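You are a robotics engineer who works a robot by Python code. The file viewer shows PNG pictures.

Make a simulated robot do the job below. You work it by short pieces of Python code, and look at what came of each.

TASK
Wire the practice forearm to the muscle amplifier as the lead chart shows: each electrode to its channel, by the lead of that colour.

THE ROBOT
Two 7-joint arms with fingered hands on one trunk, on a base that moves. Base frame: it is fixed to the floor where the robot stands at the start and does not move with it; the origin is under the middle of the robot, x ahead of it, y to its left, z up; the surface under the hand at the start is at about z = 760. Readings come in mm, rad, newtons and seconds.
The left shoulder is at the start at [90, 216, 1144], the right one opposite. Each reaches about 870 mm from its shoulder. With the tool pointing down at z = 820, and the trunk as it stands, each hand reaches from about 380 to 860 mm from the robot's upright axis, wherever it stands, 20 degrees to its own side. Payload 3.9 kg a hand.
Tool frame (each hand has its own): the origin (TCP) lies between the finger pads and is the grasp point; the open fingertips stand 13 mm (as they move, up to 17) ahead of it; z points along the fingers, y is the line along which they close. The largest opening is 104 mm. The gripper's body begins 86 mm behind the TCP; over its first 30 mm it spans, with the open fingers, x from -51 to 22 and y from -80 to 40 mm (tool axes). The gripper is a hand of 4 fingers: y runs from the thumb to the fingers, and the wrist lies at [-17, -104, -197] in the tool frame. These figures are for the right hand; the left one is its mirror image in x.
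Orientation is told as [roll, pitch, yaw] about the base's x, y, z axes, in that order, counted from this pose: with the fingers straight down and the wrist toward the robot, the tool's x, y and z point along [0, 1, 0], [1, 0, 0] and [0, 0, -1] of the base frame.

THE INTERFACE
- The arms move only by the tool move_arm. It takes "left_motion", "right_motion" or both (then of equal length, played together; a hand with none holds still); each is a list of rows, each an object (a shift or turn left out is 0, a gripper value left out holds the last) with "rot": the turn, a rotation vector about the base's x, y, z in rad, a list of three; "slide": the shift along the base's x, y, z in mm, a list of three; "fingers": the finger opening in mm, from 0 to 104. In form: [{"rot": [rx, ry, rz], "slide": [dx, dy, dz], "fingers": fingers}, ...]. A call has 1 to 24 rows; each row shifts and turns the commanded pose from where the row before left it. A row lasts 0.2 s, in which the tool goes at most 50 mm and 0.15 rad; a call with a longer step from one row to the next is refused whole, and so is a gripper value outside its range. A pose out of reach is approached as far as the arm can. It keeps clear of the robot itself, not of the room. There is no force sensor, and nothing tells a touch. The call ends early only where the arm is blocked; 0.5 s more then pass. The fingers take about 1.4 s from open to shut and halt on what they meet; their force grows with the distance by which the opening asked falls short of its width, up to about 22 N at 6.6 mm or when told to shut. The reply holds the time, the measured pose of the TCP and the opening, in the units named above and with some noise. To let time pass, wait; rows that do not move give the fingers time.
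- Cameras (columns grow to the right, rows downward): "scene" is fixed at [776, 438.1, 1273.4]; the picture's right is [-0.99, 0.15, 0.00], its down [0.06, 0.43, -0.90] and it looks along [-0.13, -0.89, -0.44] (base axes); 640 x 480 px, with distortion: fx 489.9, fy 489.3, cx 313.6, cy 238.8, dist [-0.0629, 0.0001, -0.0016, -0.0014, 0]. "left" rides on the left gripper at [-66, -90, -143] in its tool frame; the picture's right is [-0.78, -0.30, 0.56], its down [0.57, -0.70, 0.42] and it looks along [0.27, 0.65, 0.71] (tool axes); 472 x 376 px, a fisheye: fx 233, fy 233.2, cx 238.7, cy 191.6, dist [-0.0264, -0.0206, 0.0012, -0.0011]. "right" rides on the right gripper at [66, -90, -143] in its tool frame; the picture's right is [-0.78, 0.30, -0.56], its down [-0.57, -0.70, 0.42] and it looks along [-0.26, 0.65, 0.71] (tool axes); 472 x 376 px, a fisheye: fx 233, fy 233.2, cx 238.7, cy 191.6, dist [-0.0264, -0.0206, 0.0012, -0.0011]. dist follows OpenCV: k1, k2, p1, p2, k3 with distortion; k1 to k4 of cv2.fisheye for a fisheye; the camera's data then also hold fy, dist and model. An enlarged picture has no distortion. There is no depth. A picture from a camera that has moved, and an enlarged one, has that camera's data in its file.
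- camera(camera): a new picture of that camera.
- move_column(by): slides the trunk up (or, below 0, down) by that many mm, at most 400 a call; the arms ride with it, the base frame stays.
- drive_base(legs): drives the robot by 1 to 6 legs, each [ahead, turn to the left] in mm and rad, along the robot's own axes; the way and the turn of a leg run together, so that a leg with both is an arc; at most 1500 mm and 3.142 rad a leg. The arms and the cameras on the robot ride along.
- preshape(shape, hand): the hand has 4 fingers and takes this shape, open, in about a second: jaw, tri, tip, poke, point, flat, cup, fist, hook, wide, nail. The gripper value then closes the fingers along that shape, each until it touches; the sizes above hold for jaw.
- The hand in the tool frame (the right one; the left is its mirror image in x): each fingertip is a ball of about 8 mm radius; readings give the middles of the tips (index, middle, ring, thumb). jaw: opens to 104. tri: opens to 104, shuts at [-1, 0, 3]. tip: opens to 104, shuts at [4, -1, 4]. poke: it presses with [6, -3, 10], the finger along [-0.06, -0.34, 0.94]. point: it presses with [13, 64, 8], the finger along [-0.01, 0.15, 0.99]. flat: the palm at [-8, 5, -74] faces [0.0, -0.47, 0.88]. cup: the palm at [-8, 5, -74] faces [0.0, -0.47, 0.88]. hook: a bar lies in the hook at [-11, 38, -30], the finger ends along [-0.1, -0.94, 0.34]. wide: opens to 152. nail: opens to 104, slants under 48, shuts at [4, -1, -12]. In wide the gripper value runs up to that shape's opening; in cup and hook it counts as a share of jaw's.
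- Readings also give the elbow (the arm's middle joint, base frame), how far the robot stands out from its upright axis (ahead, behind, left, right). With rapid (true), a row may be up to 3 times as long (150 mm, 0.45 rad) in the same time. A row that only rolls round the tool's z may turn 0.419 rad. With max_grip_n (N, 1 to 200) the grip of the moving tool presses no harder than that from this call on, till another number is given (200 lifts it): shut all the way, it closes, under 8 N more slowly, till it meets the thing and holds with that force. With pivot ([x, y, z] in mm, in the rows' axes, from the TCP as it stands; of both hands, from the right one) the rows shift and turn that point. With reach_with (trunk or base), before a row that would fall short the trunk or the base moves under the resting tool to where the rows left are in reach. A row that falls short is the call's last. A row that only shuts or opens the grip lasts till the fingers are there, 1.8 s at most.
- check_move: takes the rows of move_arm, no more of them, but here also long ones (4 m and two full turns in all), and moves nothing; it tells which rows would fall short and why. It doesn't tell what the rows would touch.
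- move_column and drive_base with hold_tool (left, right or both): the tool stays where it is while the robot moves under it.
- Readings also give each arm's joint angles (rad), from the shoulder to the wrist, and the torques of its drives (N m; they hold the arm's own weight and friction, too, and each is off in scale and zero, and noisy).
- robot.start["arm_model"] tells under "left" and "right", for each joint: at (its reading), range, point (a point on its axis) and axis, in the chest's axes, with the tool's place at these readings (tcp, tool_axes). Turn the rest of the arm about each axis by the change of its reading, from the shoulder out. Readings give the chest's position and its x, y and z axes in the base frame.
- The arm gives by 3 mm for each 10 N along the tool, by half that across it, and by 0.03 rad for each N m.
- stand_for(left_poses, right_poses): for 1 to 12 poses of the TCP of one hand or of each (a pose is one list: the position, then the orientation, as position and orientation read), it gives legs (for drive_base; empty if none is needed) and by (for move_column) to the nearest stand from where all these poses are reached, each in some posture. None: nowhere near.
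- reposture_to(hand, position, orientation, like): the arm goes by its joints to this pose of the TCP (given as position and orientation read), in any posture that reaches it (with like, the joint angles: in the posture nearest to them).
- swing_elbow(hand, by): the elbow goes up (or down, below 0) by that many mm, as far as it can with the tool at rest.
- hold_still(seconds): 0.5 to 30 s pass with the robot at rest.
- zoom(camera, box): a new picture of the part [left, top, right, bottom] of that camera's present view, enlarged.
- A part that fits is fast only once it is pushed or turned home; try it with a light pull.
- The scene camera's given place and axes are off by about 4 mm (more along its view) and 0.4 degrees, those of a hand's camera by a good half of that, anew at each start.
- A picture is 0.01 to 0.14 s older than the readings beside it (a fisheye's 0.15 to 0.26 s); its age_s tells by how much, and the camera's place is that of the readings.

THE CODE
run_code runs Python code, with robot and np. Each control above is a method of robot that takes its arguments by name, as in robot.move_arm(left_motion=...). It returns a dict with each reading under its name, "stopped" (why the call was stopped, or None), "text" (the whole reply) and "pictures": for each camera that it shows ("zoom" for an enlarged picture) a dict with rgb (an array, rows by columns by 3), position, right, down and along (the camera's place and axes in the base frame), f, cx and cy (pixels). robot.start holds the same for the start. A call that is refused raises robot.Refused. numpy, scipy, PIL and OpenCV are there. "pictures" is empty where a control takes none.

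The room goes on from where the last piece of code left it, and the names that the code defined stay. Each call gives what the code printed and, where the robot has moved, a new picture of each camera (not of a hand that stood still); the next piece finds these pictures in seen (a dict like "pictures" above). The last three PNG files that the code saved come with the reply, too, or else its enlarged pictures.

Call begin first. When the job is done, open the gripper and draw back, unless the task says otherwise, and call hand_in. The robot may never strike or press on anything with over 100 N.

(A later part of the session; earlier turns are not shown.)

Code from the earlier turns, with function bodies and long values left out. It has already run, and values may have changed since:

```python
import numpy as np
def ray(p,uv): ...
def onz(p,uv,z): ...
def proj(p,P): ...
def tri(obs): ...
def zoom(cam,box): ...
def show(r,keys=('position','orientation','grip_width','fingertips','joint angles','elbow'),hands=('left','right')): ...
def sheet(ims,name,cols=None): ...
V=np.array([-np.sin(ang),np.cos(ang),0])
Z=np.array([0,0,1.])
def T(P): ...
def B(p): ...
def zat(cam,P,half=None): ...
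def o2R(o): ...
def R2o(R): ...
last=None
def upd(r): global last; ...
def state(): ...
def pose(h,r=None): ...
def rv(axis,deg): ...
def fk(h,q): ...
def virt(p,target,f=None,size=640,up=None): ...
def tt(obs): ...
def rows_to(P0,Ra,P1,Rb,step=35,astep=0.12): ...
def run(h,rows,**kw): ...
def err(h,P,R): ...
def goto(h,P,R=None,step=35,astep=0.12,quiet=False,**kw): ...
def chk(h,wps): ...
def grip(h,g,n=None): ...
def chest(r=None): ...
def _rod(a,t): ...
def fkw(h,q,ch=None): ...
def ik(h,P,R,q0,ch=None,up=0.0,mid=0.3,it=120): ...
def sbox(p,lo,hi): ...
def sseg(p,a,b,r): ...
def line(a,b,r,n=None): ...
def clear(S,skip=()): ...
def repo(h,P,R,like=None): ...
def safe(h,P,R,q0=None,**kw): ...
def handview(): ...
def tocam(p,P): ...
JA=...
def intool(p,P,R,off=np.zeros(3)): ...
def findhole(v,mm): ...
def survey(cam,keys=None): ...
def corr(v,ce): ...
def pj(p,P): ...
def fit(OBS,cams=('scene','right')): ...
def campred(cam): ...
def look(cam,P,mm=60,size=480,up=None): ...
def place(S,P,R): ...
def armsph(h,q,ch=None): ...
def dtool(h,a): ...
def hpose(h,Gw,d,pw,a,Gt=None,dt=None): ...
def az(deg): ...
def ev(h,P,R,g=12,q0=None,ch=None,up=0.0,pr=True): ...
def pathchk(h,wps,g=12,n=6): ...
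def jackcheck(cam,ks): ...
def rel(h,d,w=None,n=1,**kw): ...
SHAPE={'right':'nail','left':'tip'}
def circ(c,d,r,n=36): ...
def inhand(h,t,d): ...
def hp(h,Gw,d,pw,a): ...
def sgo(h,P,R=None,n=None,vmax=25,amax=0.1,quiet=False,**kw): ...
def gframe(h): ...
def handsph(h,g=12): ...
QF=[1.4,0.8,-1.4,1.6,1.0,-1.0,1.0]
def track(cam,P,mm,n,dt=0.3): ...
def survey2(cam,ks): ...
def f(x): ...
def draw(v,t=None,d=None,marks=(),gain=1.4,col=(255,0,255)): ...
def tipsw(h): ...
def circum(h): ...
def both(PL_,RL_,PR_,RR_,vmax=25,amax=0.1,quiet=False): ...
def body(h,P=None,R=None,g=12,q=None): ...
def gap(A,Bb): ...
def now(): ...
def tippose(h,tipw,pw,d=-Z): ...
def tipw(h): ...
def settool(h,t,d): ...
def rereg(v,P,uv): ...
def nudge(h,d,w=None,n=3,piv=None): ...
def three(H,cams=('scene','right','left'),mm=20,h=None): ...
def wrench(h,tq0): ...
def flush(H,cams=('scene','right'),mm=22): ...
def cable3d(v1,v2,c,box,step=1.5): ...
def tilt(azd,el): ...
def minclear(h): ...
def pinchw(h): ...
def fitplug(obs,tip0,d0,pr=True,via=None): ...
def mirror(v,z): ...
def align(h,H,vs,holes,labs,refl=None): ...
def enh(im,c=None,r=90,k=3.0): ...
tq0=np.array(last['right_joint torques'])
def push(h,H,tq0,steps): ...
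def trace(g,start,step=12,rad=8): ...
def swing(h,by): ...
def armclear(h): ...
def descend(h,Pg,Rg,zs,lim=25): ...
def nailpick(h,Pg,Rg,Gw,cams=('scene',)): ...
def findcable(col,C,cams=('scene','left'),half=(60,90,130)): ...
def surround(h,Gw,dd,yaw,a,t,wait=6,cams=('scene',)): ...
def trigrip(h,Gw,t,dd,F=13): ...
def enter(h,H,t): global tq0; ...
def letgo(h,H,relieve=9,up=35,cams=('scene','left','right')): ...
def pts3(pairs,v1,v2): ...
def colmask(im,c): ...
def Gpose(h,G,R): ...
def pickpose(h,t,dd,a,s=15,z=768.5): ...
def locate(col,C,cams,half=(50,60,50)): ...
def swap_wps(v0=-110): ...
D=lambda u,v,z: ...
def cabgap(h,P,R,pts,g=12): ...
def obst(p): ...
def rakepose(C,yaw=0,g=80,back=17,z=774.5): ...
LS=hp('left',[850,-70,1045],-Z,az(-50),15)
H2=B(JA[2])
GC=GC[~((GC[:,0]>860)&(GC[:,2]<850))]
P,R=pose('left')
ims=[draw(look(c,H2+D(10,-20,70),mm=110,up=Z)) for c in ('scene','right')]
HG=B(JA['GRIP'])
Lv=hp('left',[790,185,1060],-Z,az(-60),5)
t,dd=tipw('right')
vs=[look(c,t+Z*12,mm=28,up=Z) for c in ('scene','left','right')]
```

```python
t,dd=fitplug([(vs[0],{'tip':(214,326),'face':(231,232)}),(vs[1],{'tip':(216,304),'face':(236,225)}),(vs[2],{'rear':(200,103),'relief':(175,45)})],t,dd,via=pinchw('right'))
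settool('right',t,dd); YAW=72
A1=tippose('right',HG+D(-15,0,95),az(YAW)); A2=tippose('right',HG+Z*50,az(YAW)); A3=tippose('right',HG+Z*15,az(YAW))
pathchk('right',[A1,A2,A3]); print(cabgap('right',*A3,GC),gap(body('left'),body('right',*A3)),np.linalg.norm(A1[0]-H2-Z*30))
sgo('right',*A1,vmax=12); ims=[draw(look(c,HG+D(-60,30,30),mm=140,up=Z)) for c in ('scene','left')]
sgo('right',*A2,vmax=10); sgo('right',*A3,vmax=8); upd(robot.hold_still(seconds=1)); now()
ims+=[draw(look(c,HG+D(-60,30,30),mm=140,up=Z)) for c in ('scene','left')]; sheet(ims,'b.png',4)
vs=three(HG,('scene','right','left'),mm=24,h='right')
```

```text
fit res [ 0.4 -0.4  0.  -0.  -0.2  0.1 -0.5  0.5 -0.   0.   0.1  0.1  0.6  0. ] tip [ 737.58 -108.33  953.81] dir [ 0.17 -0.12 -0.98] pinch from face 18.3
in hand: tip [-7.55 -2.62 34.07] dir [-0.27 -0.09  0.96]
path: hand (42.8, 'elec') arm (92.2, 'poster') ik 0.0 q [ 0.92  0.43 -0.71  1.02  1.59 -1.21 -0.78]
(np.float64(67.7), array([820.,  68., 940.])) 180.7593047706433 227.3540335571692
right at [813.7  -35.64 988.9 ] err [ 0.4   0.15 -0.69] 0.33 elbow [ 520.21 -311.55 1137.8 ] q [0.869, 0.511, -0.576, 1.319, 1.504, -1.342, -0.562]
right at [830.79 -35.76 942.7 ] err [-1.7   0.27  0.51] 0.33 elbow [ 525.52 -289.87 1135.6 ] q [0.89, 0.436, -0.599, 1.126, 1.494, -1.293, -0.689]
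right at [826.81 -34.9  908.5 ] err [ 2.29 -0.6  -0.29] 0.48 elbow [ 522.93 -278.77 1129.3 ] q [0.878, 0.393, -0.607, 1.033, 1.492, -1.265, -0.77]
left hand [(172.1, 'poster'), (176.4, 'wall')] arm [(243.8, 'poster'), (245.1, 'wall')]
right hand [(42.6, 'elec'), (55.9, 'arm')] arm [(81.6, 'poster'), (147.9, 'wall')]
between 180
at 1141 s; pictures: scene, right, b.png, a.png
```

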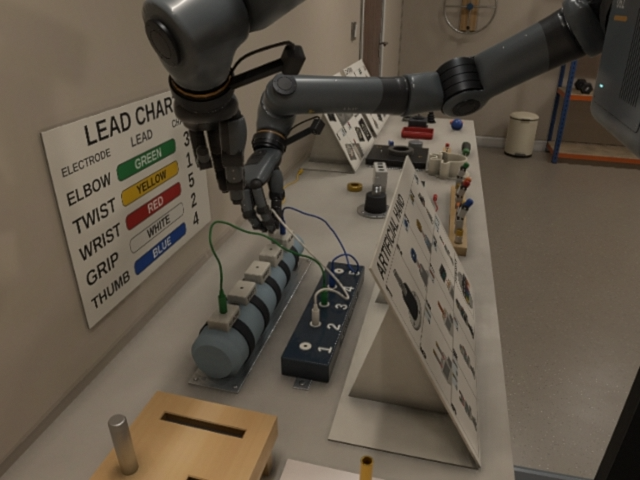

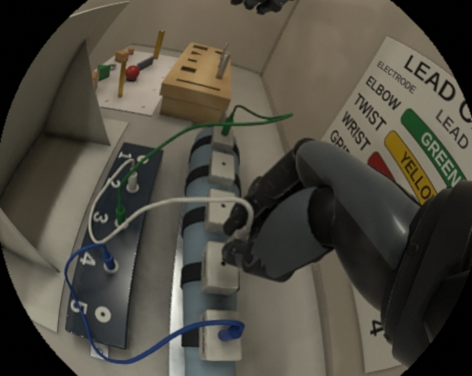

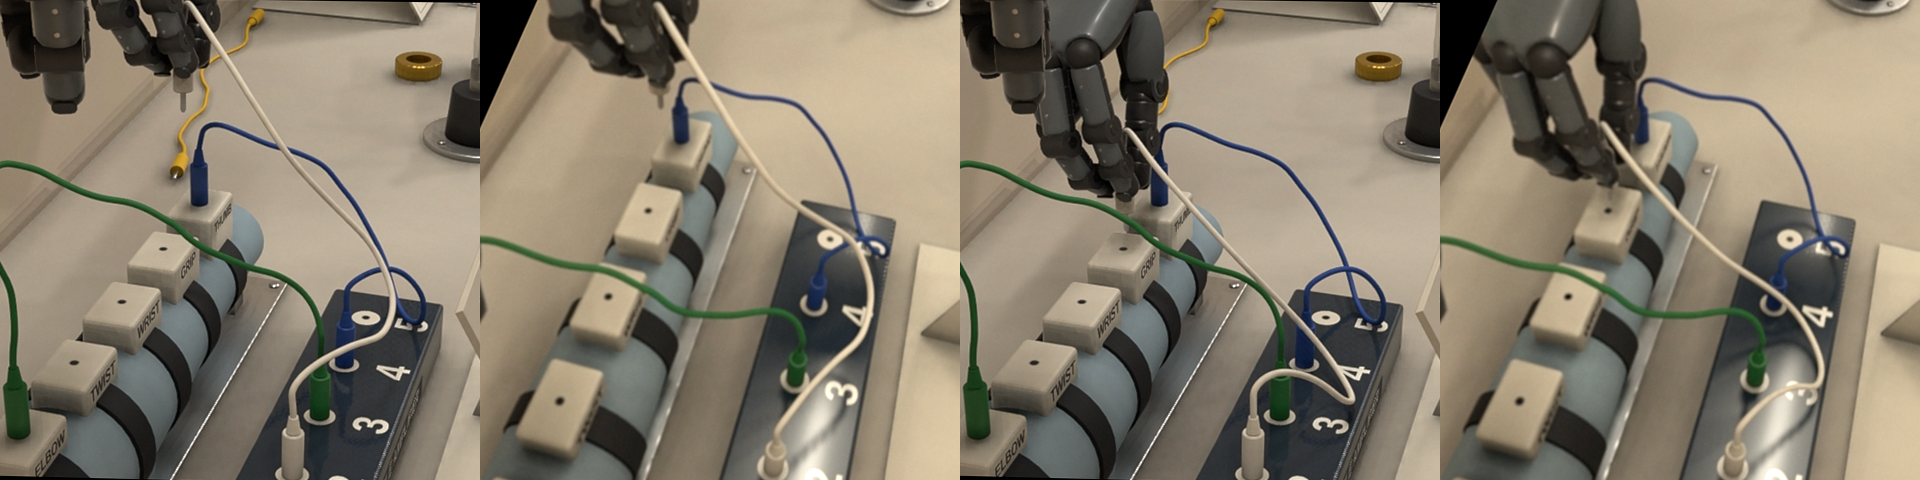

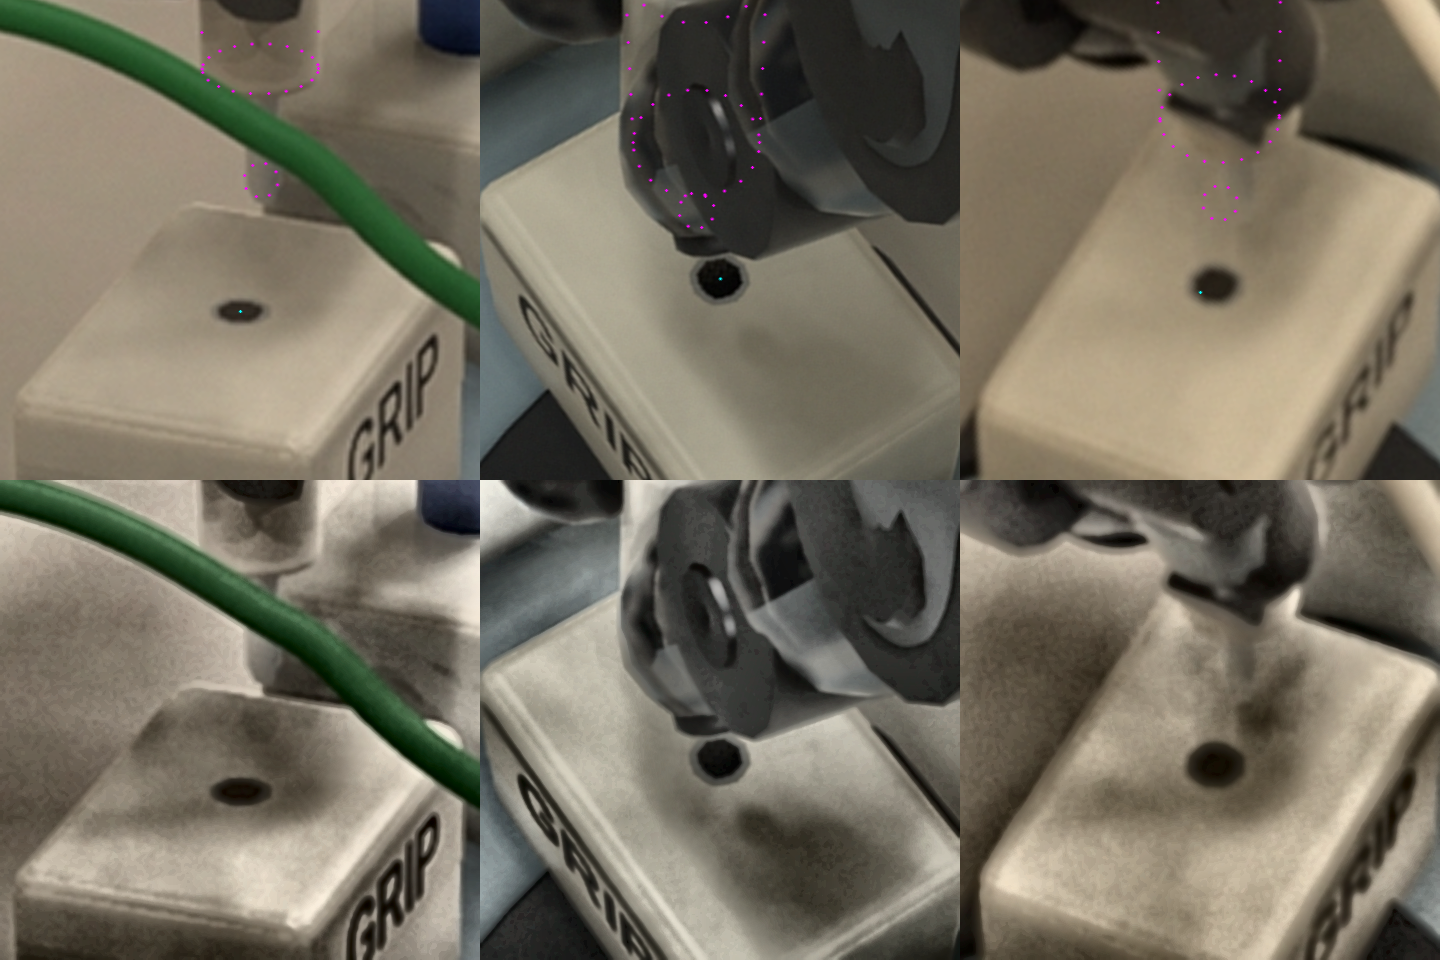

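```python
t,dd=align('right',HG,vs,[(240,311),(240,279),(254,285)],[{'tip':(263,181),'face':(260,67)},{'axis':[(208,20),(206,110)]},{'tip':(277,190),'face':(276,112)}])
nudge('right',HG+Z*5-t,n=4); upd(robot.hold_still(seconds=1))
vs=three(HG,('scene','right','left'),mm=20,h='right')
```

```text
fit res [ 0.  -0.3  0.1  0.1 -0.  -0.4 -0.   0.3 -0.  -0.   0.6  0.3] tip [825.03 -34.38 873.63] dir [-0.   -0.03 -1.  ] pinch from face 18.6
tip-hole [-2.51  0.03 15.36] tilt [-0.04 -1.91]
in hand: tip [-7.59 -3.12 34.06] dir [-0.28 -0.12  0.95]
moved [  2.89  -1.35 -12.5 ] asked [  2.51  -0.03 -10.36]
at 1144 s; pictures: scene, right, a.png
```

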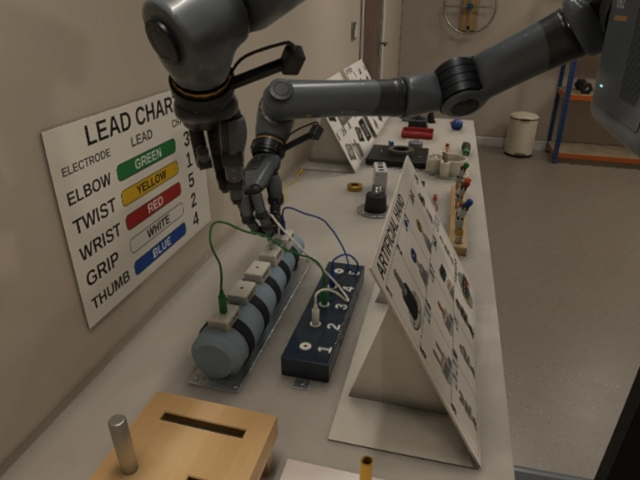

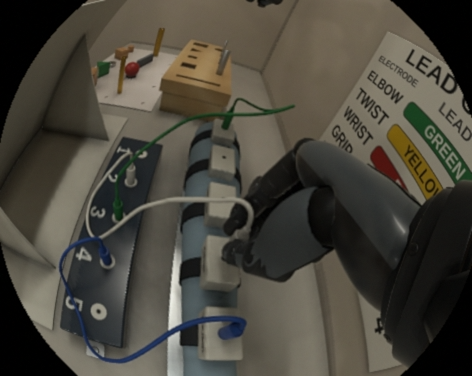

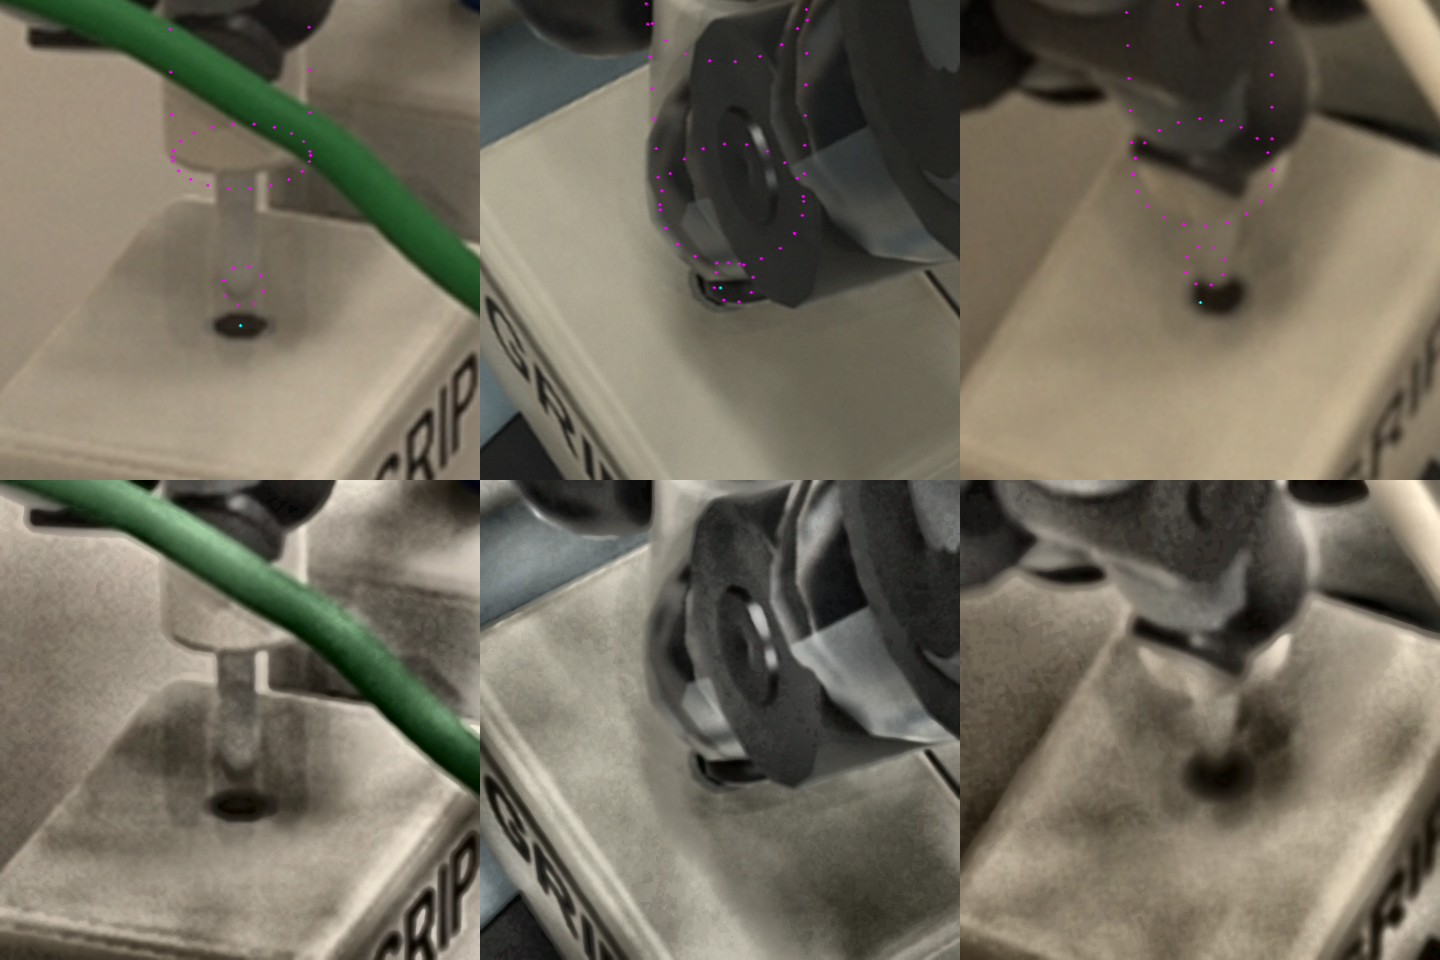

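```python
t,dd=align('right',HG,vs,[(240,325),(241,283),(257,296)],[{'tip':(238,275),'face':(236,143)},{'axis':[(250,30),(249,90)]},{'tip':(256,264),'face':(254,152)}])
print(enter('right',HG,t))
sheet(flush(HG,('scene','right','left')),'a.png')
```

```text
fit res [ 0.   0.   0.1 -0.2 -0.2 -0.  -0.1 -0.2  0.   0.4  0.6  0.3] tip [827.52 -33.96 863.17] dir [-0.02  0.04 -1.  ] pinch from face 16.8
tip-hole [-0.03  0.45  4.91] tilt [-1.13  2.17]
in hand: tip [-6.15 -1.17 32.62] dir [-0.24 -0.06  0.97]
moved [-0.04  0.09  0.  ] asked [ 0.03 -0.45  0.  ]
asked 8.411631823091284 tip [ 0.33  1.   -1.09] F [ 0.47 -0.22  2.16] [[6.7, 7.6, 5.3], [-11.0, 6.4, 2.9], [-1.1, -11.6, 2.6]]
(np.float64(-1.0943567710148727), np.float64(2.1563072561223118))
at 1147 s; pictures: scene, right, a.png
```

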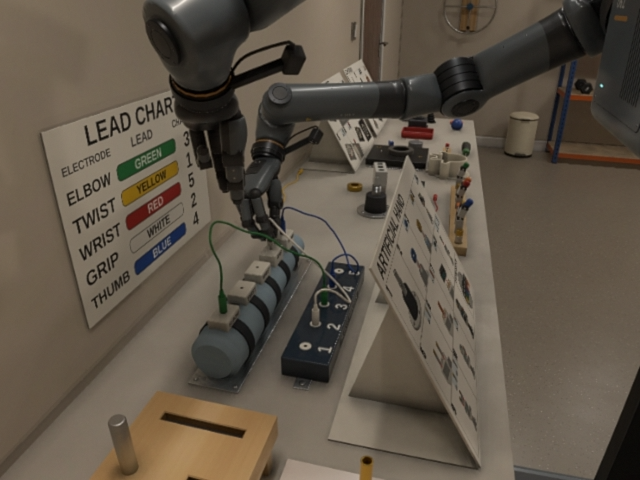

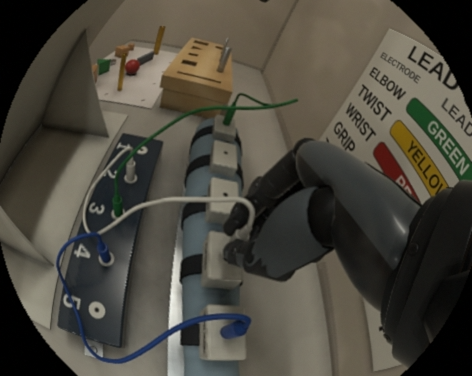

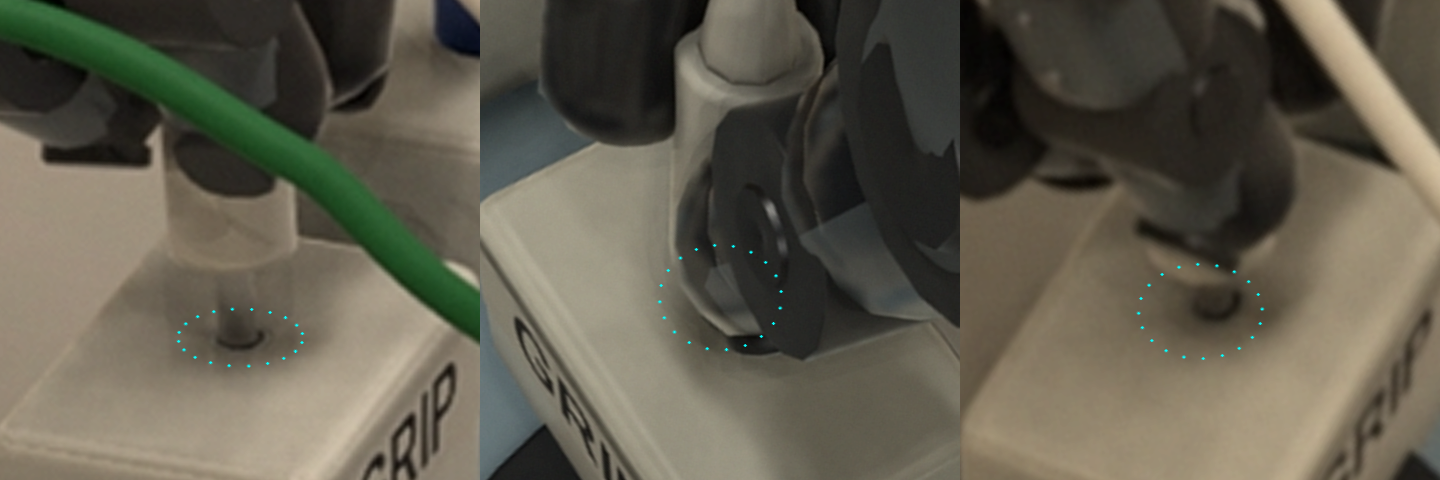

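```python
nudge('right',D(-0.8,0,0),n=2); push('right',HG,tq0,[4,4,3,3,3])
sheet(flush(HG,('scene','right','left')),'a.png')
```

```text
moved [-0.7  -0.64 -0.5 ] asked [-0.8  0.   0. ]
asked 4 tip [-1.58  2.16 -4.39] F [1.92 0.08 3.44] [[7.3, 7.9, 5.2], [-11.0, 6.0, 4.1], [0.4, -12.3, 3.2]]
asked 4 tip [ 0.21 -0.46 -6.7 ] F [ 0.82 -0.47  6.36] [[7.2, 6.6, 4.9], [-11.0, 6.0, 4.1], [0.4, -12.3, 3.2]]
asked 3 tip [ -0.35   0.05 -10.2 ] F [ 1.6  -0.49  6.46] [[7.9, 7.5, 4.4], [-11.0, 6.0, 4.1], [0.4, -10.8, 2.2]]
asked 3 tip [ -0.46   1.15 -10.99] F [ 0.16 -0.75  8.27] [[6.4, 6.8, 5.2], [-11.0, 6.0, 4.1], [-0.8, -10.7, 1.9]]
asked 3 tip [ -2.18   0.83 -12.29] F [ 1.38 -0.86 11.77] [[6.4, 6.8, 5.2], [-11.0, 6.0, 4.1], [0.3, -10.7, 2.1]]
at 1156 s; pictures: scene, right, a.png
```

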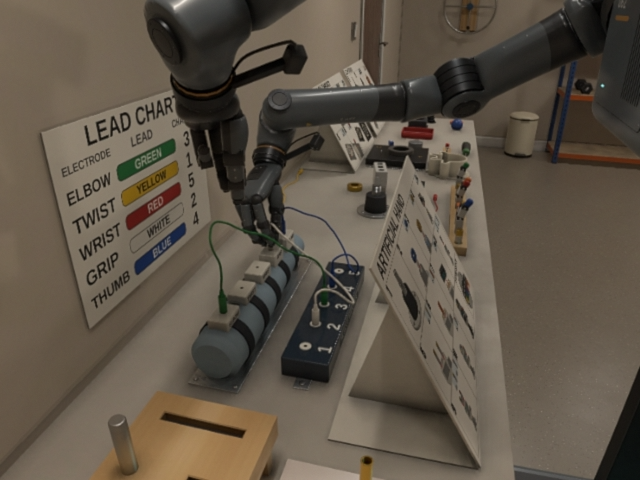

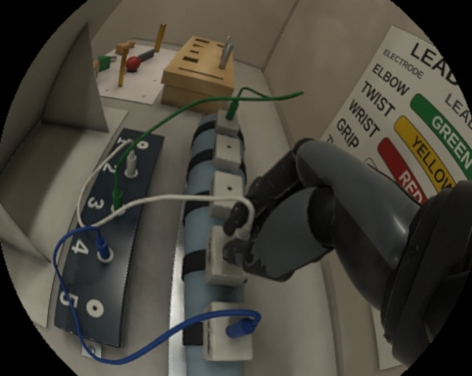

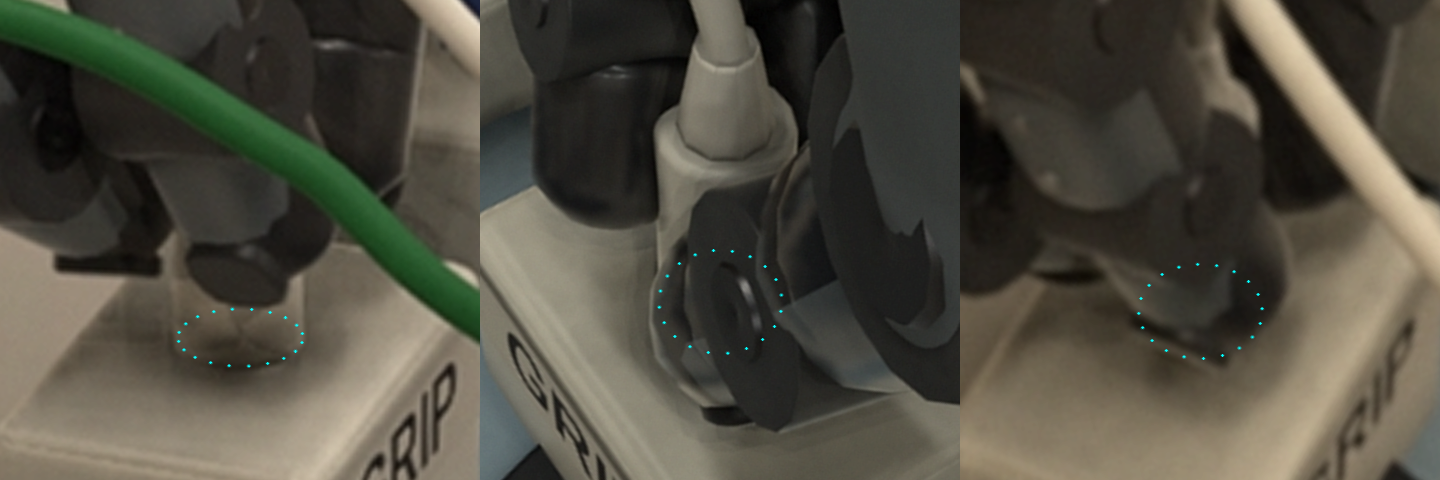

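```python
push('right',HG,tq0,[2]); letgo('right',HG,relieve=9)
```

```text
asked 2 tip [ -1.43   1.38 -13.49] F [-0.72 -2.33 13.89] [[6.4, 6.8, 5.2], [-11.0, 6.0, 4.1], [-0.1, -11.6, 1.8]]
asked -9 tip [ -0.69   0.25 -12.29] F [-0.13 -0.2   0.99] [[6.3, 7.3, 4.4], [-11.0, 6.0, 4.1], [0.7, -11.3, 3.1]]
right grip 28.5 [[9.1, 22.1, 4.1], [-11.3, 22.0, 4.0], [-30.3, -7.1, -54.4], [0.0, -23.7, 2.5]]
right at [829.67 -35.93 914.1 ] err [-0.28 -1.11 -0.4 ] 0.11 elbow [ 525.07 -276.95 1131.6 ] q [0.892, 0.398, -0.614, 1.026, 1.504, -1.265, -0.77]
(48.6, 'elec')
at 1162 s; pictures: scene, right, a.png
```

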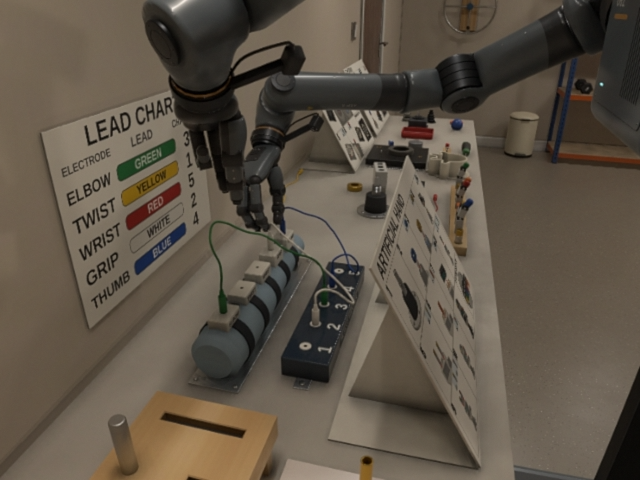

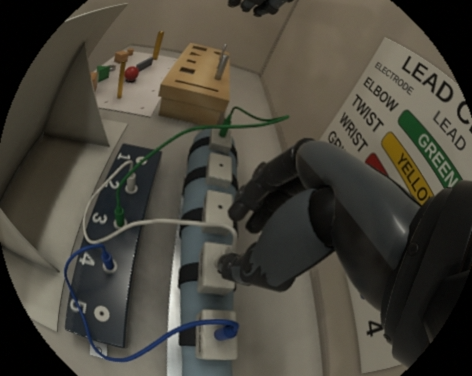

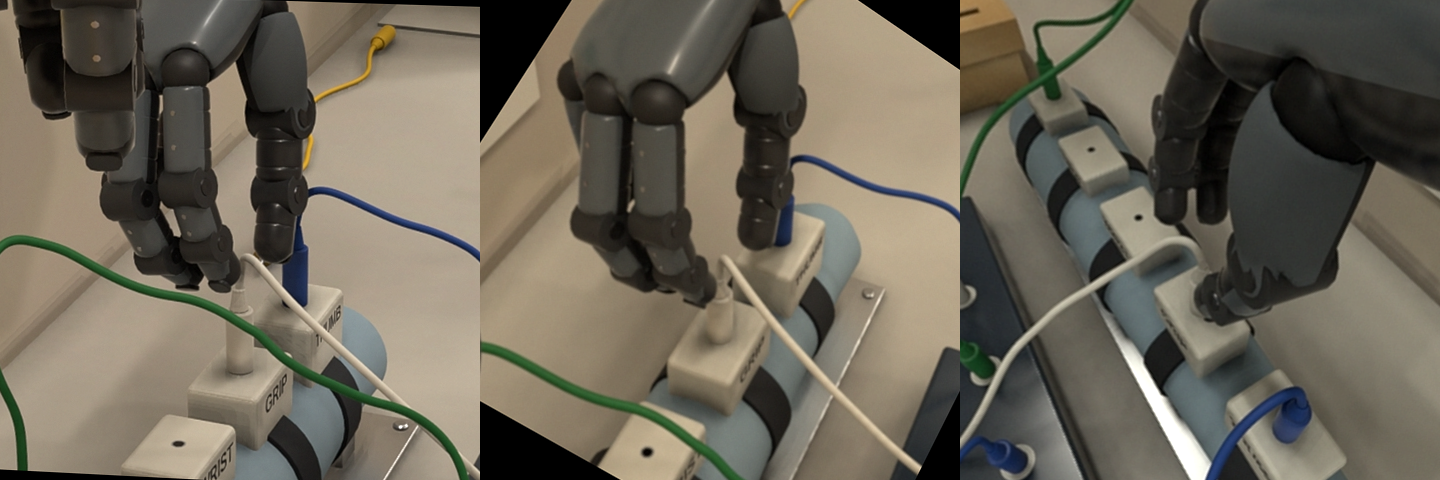

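```python
P,R=pose('right'); sgo('right',P+D(12,0,40),vmax=10); sgo('right',P+D(10,-30,130),vmax=18)
Rv=hp('right',[640,-330,1000],-Z,az(40),0); Rv0=hp('right',[780,-300,1040],-Z,az(55),0); pathchk('right',[Rv0,Rv],28); sgo('right',*Rv0); sgo('right',*Rv)
upd(robot.preshape(shape='nail',hand='right')); SHAPE['right']='nail'; grip('right',23,200)
ims=[flush(B(JA[k]),('scene',))[0] for k in ('GRIP',2,3,4)]
sheet(ims,'b.png',4)
vs=[look(c,B([553,-225,765]),mm=70,up=Z) for c in ('right','left','scene')]
sheet([draw(v) for v in vs],'a.png'); now()
```

```text
right at [841.31 -35.83 955.1 ] err [ 0.35 -0.1  -1.  ] 0.0 elbow [ 528.69 -280.93 1147.  ] q [0.946, 0.414, -0.59, 1.037, 1.515, -1.316, -0.723]
right at [ 838.61  -67.4  1042.5 ] err [1.06 1.47 1.6 ] 0.06 elbow [ 536.1  -308.92 1169.8 ] q [0.977, 0.534, -0.506, 1.206, 1.559, -1.452, -0.593]
path: hand (125.8, 'wall') arm (171.3, 'wall') ik 0.0 q [-0.4   1.29  0.22  2.29  1.42 -0.97 -0.22]
right at [ 778.5  -298.86 1045.2 ] err [-0.35 -1.68 -1.4 ] 0.38 elbow [ 395.85 -462.37 1163.1 ] q [0.443, 1.054, -0.213, 1.782, 1.484, -1.328, -0.504]
right at [ 637.37 -330.97 1002.1 ] err [0.71 0.92 1.7 ] 0.5 elbow [ 226.5  -483.74 1157.9 ] q [-0.346, 1.129, 0.227, 2.293, 1.335, -1.103, -0.253]
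right grip 23.0 [[8.5, 17.0, -12.2], [-10.9, -3.0, -46.4], [-30.5, -6.9, -53.9], [1.1, -20.0, -12.9]]
left hand [(173.0, 'poster'), (176.0, 'wall')] arm [(242.4, 'poster'), (245.9, 'wall')]
right hand [(150.6, 'poster'), (185.5, 'rack')] arm [(234.1, 'poster'), (292.3, 'rack')]
between 320
at 1175 s; pictures: scene, right, b.png, a.png
```

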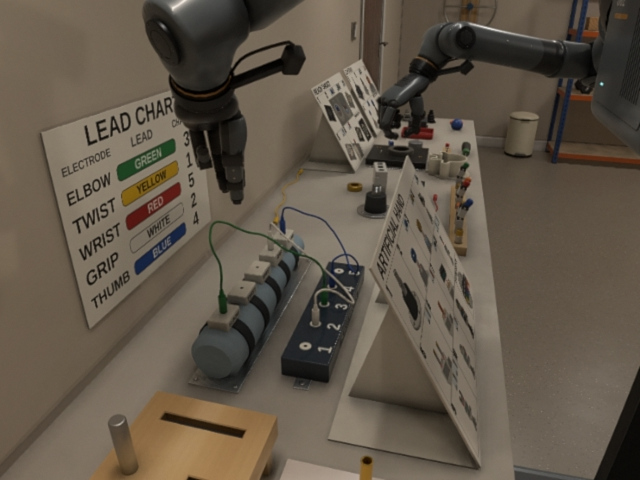

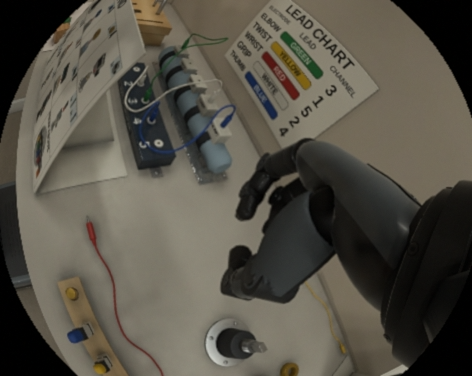

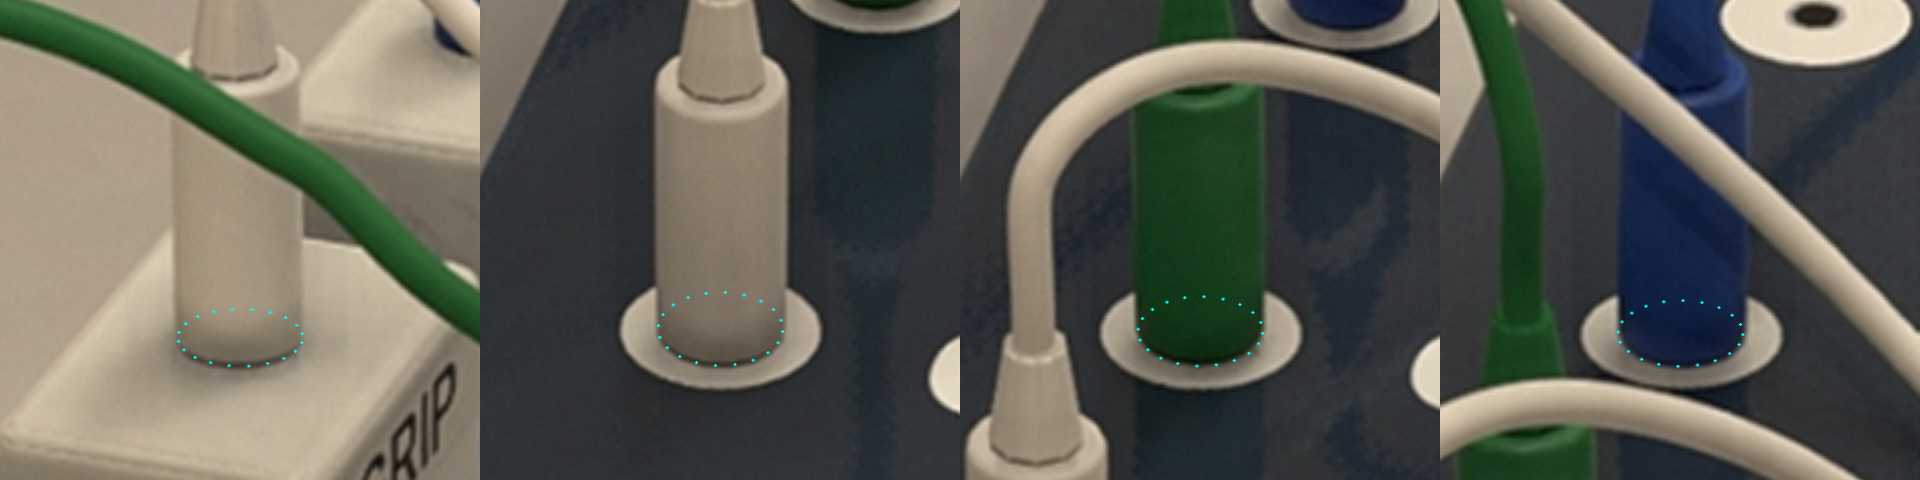

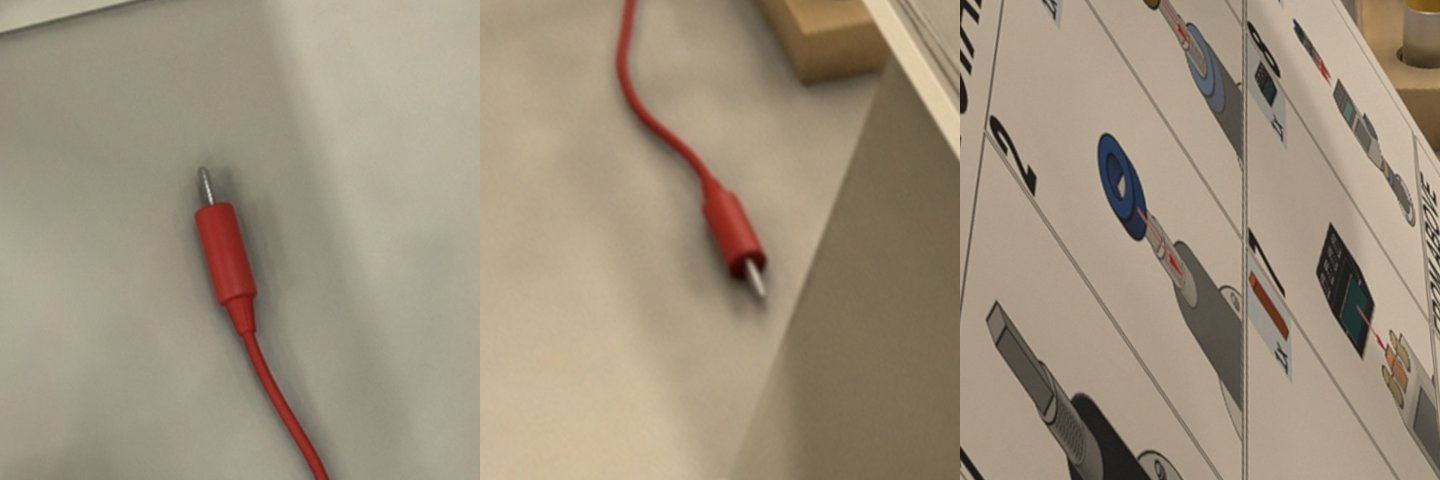

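```python
t,dd=fitplug([(vs[0],{'tip':(204,171),'face':(213,210),'rear':(236,298),'relief':(246,330)}),(vs[1],{'tip':(282,292),'face':(267,264),'rear':(240,204),'relief':(229,180)})],B([550,-198,765.5]),V)
t1=onz(vs[0],(204,171),765.5); t2=onz(vs[0],(236,298),765.5); print(T(t1),T(t2),np.linalg.norm(t1-t2))
dd=(t1-t2)/np.linalg.norm(t1-t2); t=(t1+np.r_[t[:2],765.5])/2; print(np.degrees(np.arctan2(T(dd)[1],T(dd)[0])))
Gw,Pg,Rg=pickpose('right',t,dd,-90); print(T(Gw),T(Rg[:,1]))
ev('right',Pg,Rg,23); ev('right',Pg,Rg,23,up=0.1); pathchk('right',[(Pg+D(25,-30,120),Rg),(Pg+Z*50,Rg),(Pg,Rg)],23); chk('right',[(Pg+D(25,-30,120),Rg),(Pg+Z*50,Rg),(Pg,Rg)])
for nm,w in (('hang',hp('right',[800,-115,1400],tilt(115,15),az(25),-90)),('hang2',hp('right',[780,-140,1400],tilt(150,15),az(60),-90)),('r1',hp('right',[770,-340,1230],tilt(170,-5),az(80),-90)),('r2',hp('right',[770,-270,1090],tilt(185,-35),az(95),-90)),('r3',hp('right',[780,-170,990],tilt(185,-60),az(95),-90))):
    print(nm); ev('right',*w,q0=QF); ev('right',*w)
```

```text
fit res [-0.2  0.2  0.2  0.   0.2 -0.3  0.  -0.1 -0.3 -0.   0.2 -0.1  0.1 -0.1  0.3  0.3] tip [ 547.94 -201.67  764.21] dir [-0.  1. -0.] 
[ 548.1  -201.93  765.5 ] [ 547.45 -241.63  765.5 ] 39.70716562356642
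89.06040869288768
[ 547.57 -229.1   768.5 ] [ 0.96 -0.28  0.03]
q [-0.61  0.32 -0.45  1.98 -0.51 -0.8   0.95] e 0.0 hand [(-1.4, 'table'), (17.9, 'rack'), (32.4, 'poster')] arm [(65.9, 'poster'), (100.4, 'rack')]
q [-0.53  0.56 -0.58  1.98 -0.5  -0.87  1.21] e 0.0 hand [(-1.4, 'table'), (17.9, 'rack'), (32.4, 'poster')] arm [(75.6, 'poster'), (92.8, 'rack')]
path: hand (-1.4, 'table') arm (73.0, 'poster') ik 0.0 q [-0.55  0.49 -0.54  1.98 -0.51 -0.85  1.14]
every row is in reach
right fingertips at the last pose, as now bent (base frame): [[427.0, -439.0, 769.0], [397.0, -441.0, 802.0], [382.0, -452.0, 810.0], [393.0, -421.0, 769.0]]
hang
q [ 1.76  1.22 -1.06  1.68  1.73 -1.38  0.88] e 0.0 hand [(171.5, 'wall'), (403.2, 'poster'), (510.8, 'gusset')] arm [(310.3, 'wall'), (356.1, 'poster')]
q [ 1.57  1.11 -0.77  1.68  1.57 -1.53  0.89] e 0.0 hand [(171.5, 'wall'), (403.2, 'poster'), (510.8, 'gusset')] arm [(310.6, 'wall'), (341.0, 'poster')]
hang2
q [ 1.71  1.18 -0.95  1.45  2.08 -1.49  0.14] e 0.0 hand [(172.3, 'wall'), (400.1, 'poster'), (513.6, 'gusset')] arm [(269.0, 'wall'), (352.7, 'poster')]
q [ 1.54  1.08 -0.67  1.46  1.91 -1.61  0.2 ] e 0.0 hand [(172.3, 'wall'), (400.1, 'poster'), (513.6, 'gusset')] arm [(271.1, 'wall'), (337.2, 'poster')]
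r1
q [ 1.26  1.63 -0.99  1.63  2.26 -1.22 -0.84] e 0.0 hand [(198.8, 'wall'), (311.7, 'poster'), (382.2, 'knob')] arm [(275.3, 'wall'), (353.7, 'poster')]
q [ 0.76  1.36 -0.24  1.64  1.92 -1.47 -0.69] e 0.0 hand [(198.8, 'wall'), (311.7, 'poster'), (382.2, 'knob')] arm [(283.3, 'wall'), (345.9, 'poster')]
r2
q [ 1.11  1.71 -1.23  2.01  2.41 -0.46 -1.55] e 0.0 hand [(186.1, 'poster'), (222.2, 'wall'), (251.1, 'elec')] arm [(273.0, 'poster'), (324.8, 'wall')]
q [ 0.18  1.1  -0.03  2.02  1.61 -0.98 -1.16] e 0.0 hand [(186.1, 'poster'), (222.2, 'wall'), (251.1, 'elec')] arm [(256.4, 'poster'), (271.9, 'rack')]
r3
q [ 0.1   0.92 -0.48  1.73 -0.98  0.3   0.74] e 0.0 hand [(91.0, 'poster'), (125.4, 'elec'), (140.0, 'arm')] arm [(122.6, 'poster'), (136.2, 'rack')]
q [ 0.15  1.06 -0.6   2.06  0.97 -0.15 -1.07] e 0.0 hand [(91.0, 'poster'), (125.4, 'elec'), (140.0, 'arm')] arm [(63.9, 'poster'), (184.8, 'gusset')]
at 1175 s; pictures: scene
```

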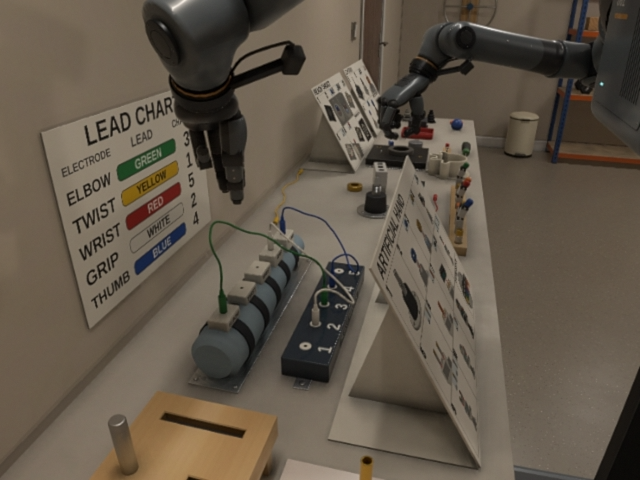

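```python
sgo('right',Pg+D(25,-30,130),Rg); print(minclear('right'))
descend('right',Pg,Rg,[60,12]); now()
vs=[look(c,Gw,mm=40,up=Z) for c in ('right','left')]
sheet([draw(v,t,dd,tipsw('right')+[np.r_[p[:2],768.5] for p in tipsw('right')]) for v in vs]+[draw(look('left',Gw+D(-30,-30,60),mm=130,up=Z))],'a.png')
```

```text
right at [ 574.21 -262.74  887.7 ] err [-1.34 -0.86 -2.34] 0.28 elbow [ 134.23 -353.15 1050.7 ] q [-0.55, 0.543, -0.374, 2.381, -0.22, -1.171, 0.857]
(61.9, 'rack')
60 (95.9, 'poster') [ 107.08 -323.26 1051.6 ]
12 (73.2, 'poster') [ 116.51 -311.68 1041.5 ]
left hand [(173.0, 'poster'), (176.0, 'wall')] arm [(243.3, 'poster'), (245.4, 'wall')]
right hand [(10.6, 'table'), (24.3, 'rack')] arm [(73.2, 'poster'), (102.9, 'rack')]
between 320
at 1183 s; pictures: scene, right, a.png
```

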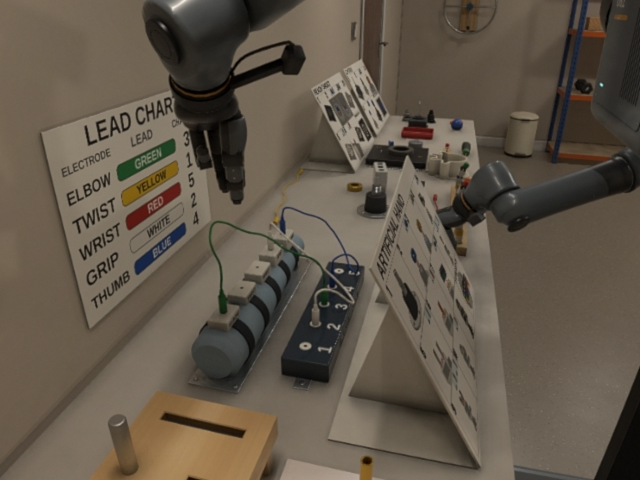

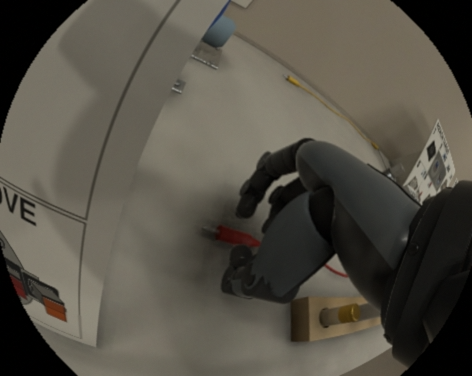

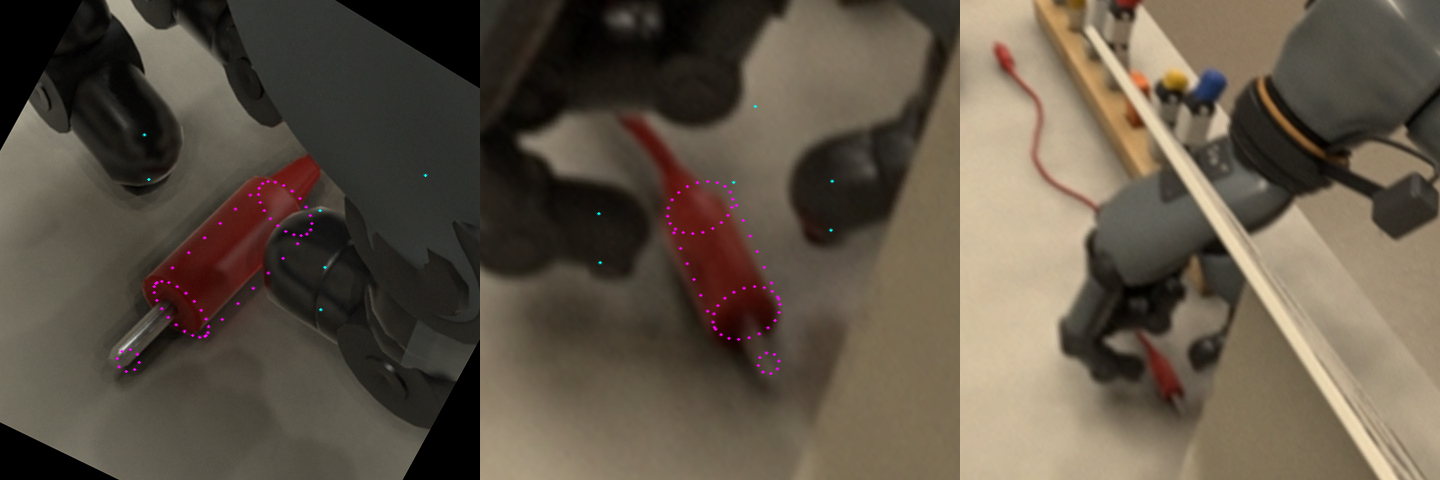

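```python
e=D(1.0,0,0); Pg=Pg+e; Gw=Gw+e
nailpick('right',Pg,Rg,Gw,cams=('left',))
```

```text
down [-0.93  0.49  1.24]
right grip 11.6 [[8.3, 9.7, -11.2], [-10.9, -3.0, -46.4], [-30.5, -6.9, -53.9], [0.3, -16.3, -13.1]]
5.9 [[8.6, 7.9, -11.6], [-11.0, -2.9, -53.4], [-30.3, -6.8, -61.2], [0.1, -14.9, -13.2]]
right grip 5.5 [[7.5, 7.4, -12.4], [-11.5, -2.8, -57.4], [-30.2, -5.1, -63.4], [0.4, -14.7, -13.7]]
at 1187 s; pictures: scene, right, a.png
```

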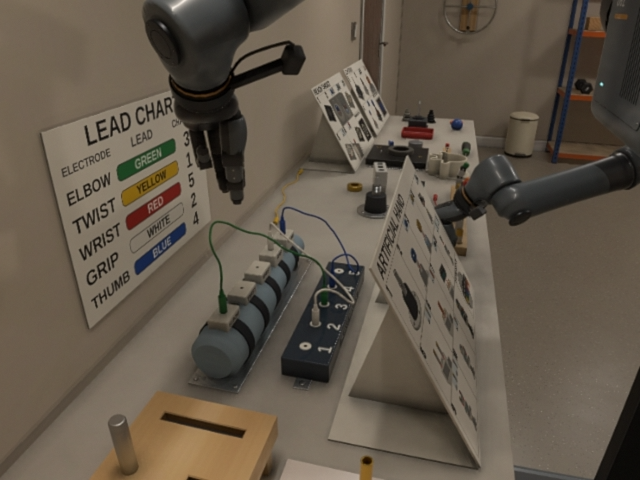

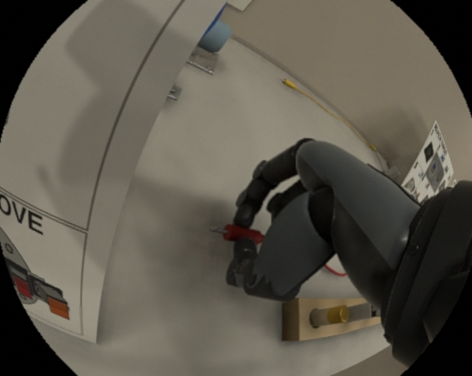

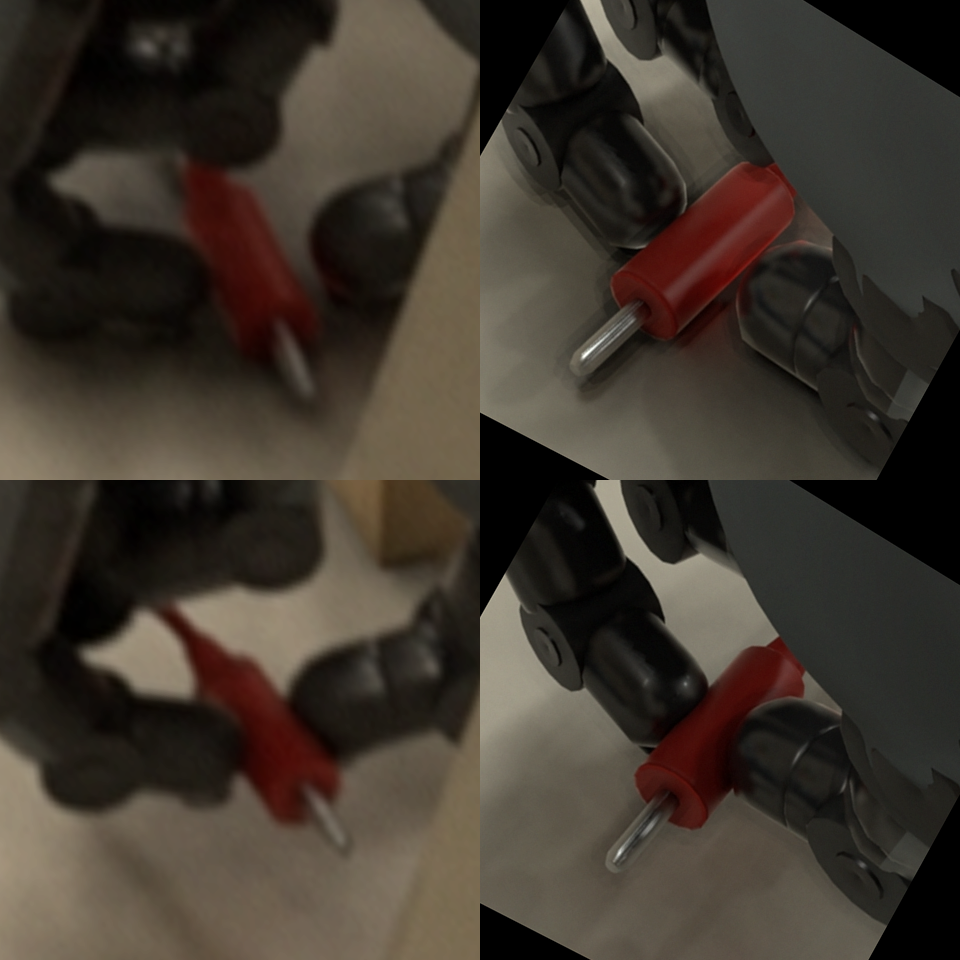

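```python
P,R=pose('right')
W1=(P+D(22,-40,115),R); W2=hp('right',[590,-310,1080],az(100),az(10),-90); W3=hp('right',[610,-320,1230],az(110),az(20),-90); W4=hp('right',[700,-260,1400],tilt(125,10),az(35),-90); W5=hp('right',[790,-125,1405],tilt(135,15),az(45),-90)
pathchk('right',[W1,W2,W3,W4,W5]); chk('right',[W1,W2,W3,W4,W5])
print([round(gap(body('left'),body('right',*w))) for w in (W3,W4,W5)],round(gap(body('left',*LS),body('right',*W5))))
sgo('right',*W1,vmax=12); sgo('right',*W2,vmax=15)
sheet([draw(look(c,B([580,-430,860]),mm=220,up=Z)) for c in ('scene','left')],'a.png')
```

```text
path: hand (28.8, 'rack') arm (81.4, 'poster') ik 181.1 q [ 2.43 -0.14  2.09  1.15 -1.37 -1.77 -0.73]
right hand would fall short: row 2, 3, 4, 5 (row 2: the arm would meet the robot's body; short by 117.0 mm and 0.14 rad; another posture of the arm reaches the last pose; with reach_with the robot looks for a place from which the rows are in reach)
right fingertips at the last pose, as now bent (base frame): [[682.0, -428.0, 1404.0], [677.0, -459.0, 1443.0], [676.0, -479.0, 1445.0], [662.0, -439.0, 1405.0]]
[321, 317, 314] 143
right at [ 571.54 -275.28  893.6 ] err [-1.54  0.55  0.4 ] 0.0 elbow [ 126.11 -357.28 1060.  ] q [-0.569, 0.562, -0.335, 2.407, -0.18, -1.173, 0.845]
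right at [ 577.76 -285.43  951.2 ] err [ 13.39 -28.93 115.66] 7.73 elbow [ 164.69 -182.39 1005.  ] q [-0.473, -0.108, -0.131, 2.508, -0.199, -1.391, 0.096]
at 1194 s; pictures: scene, right, a.png
```

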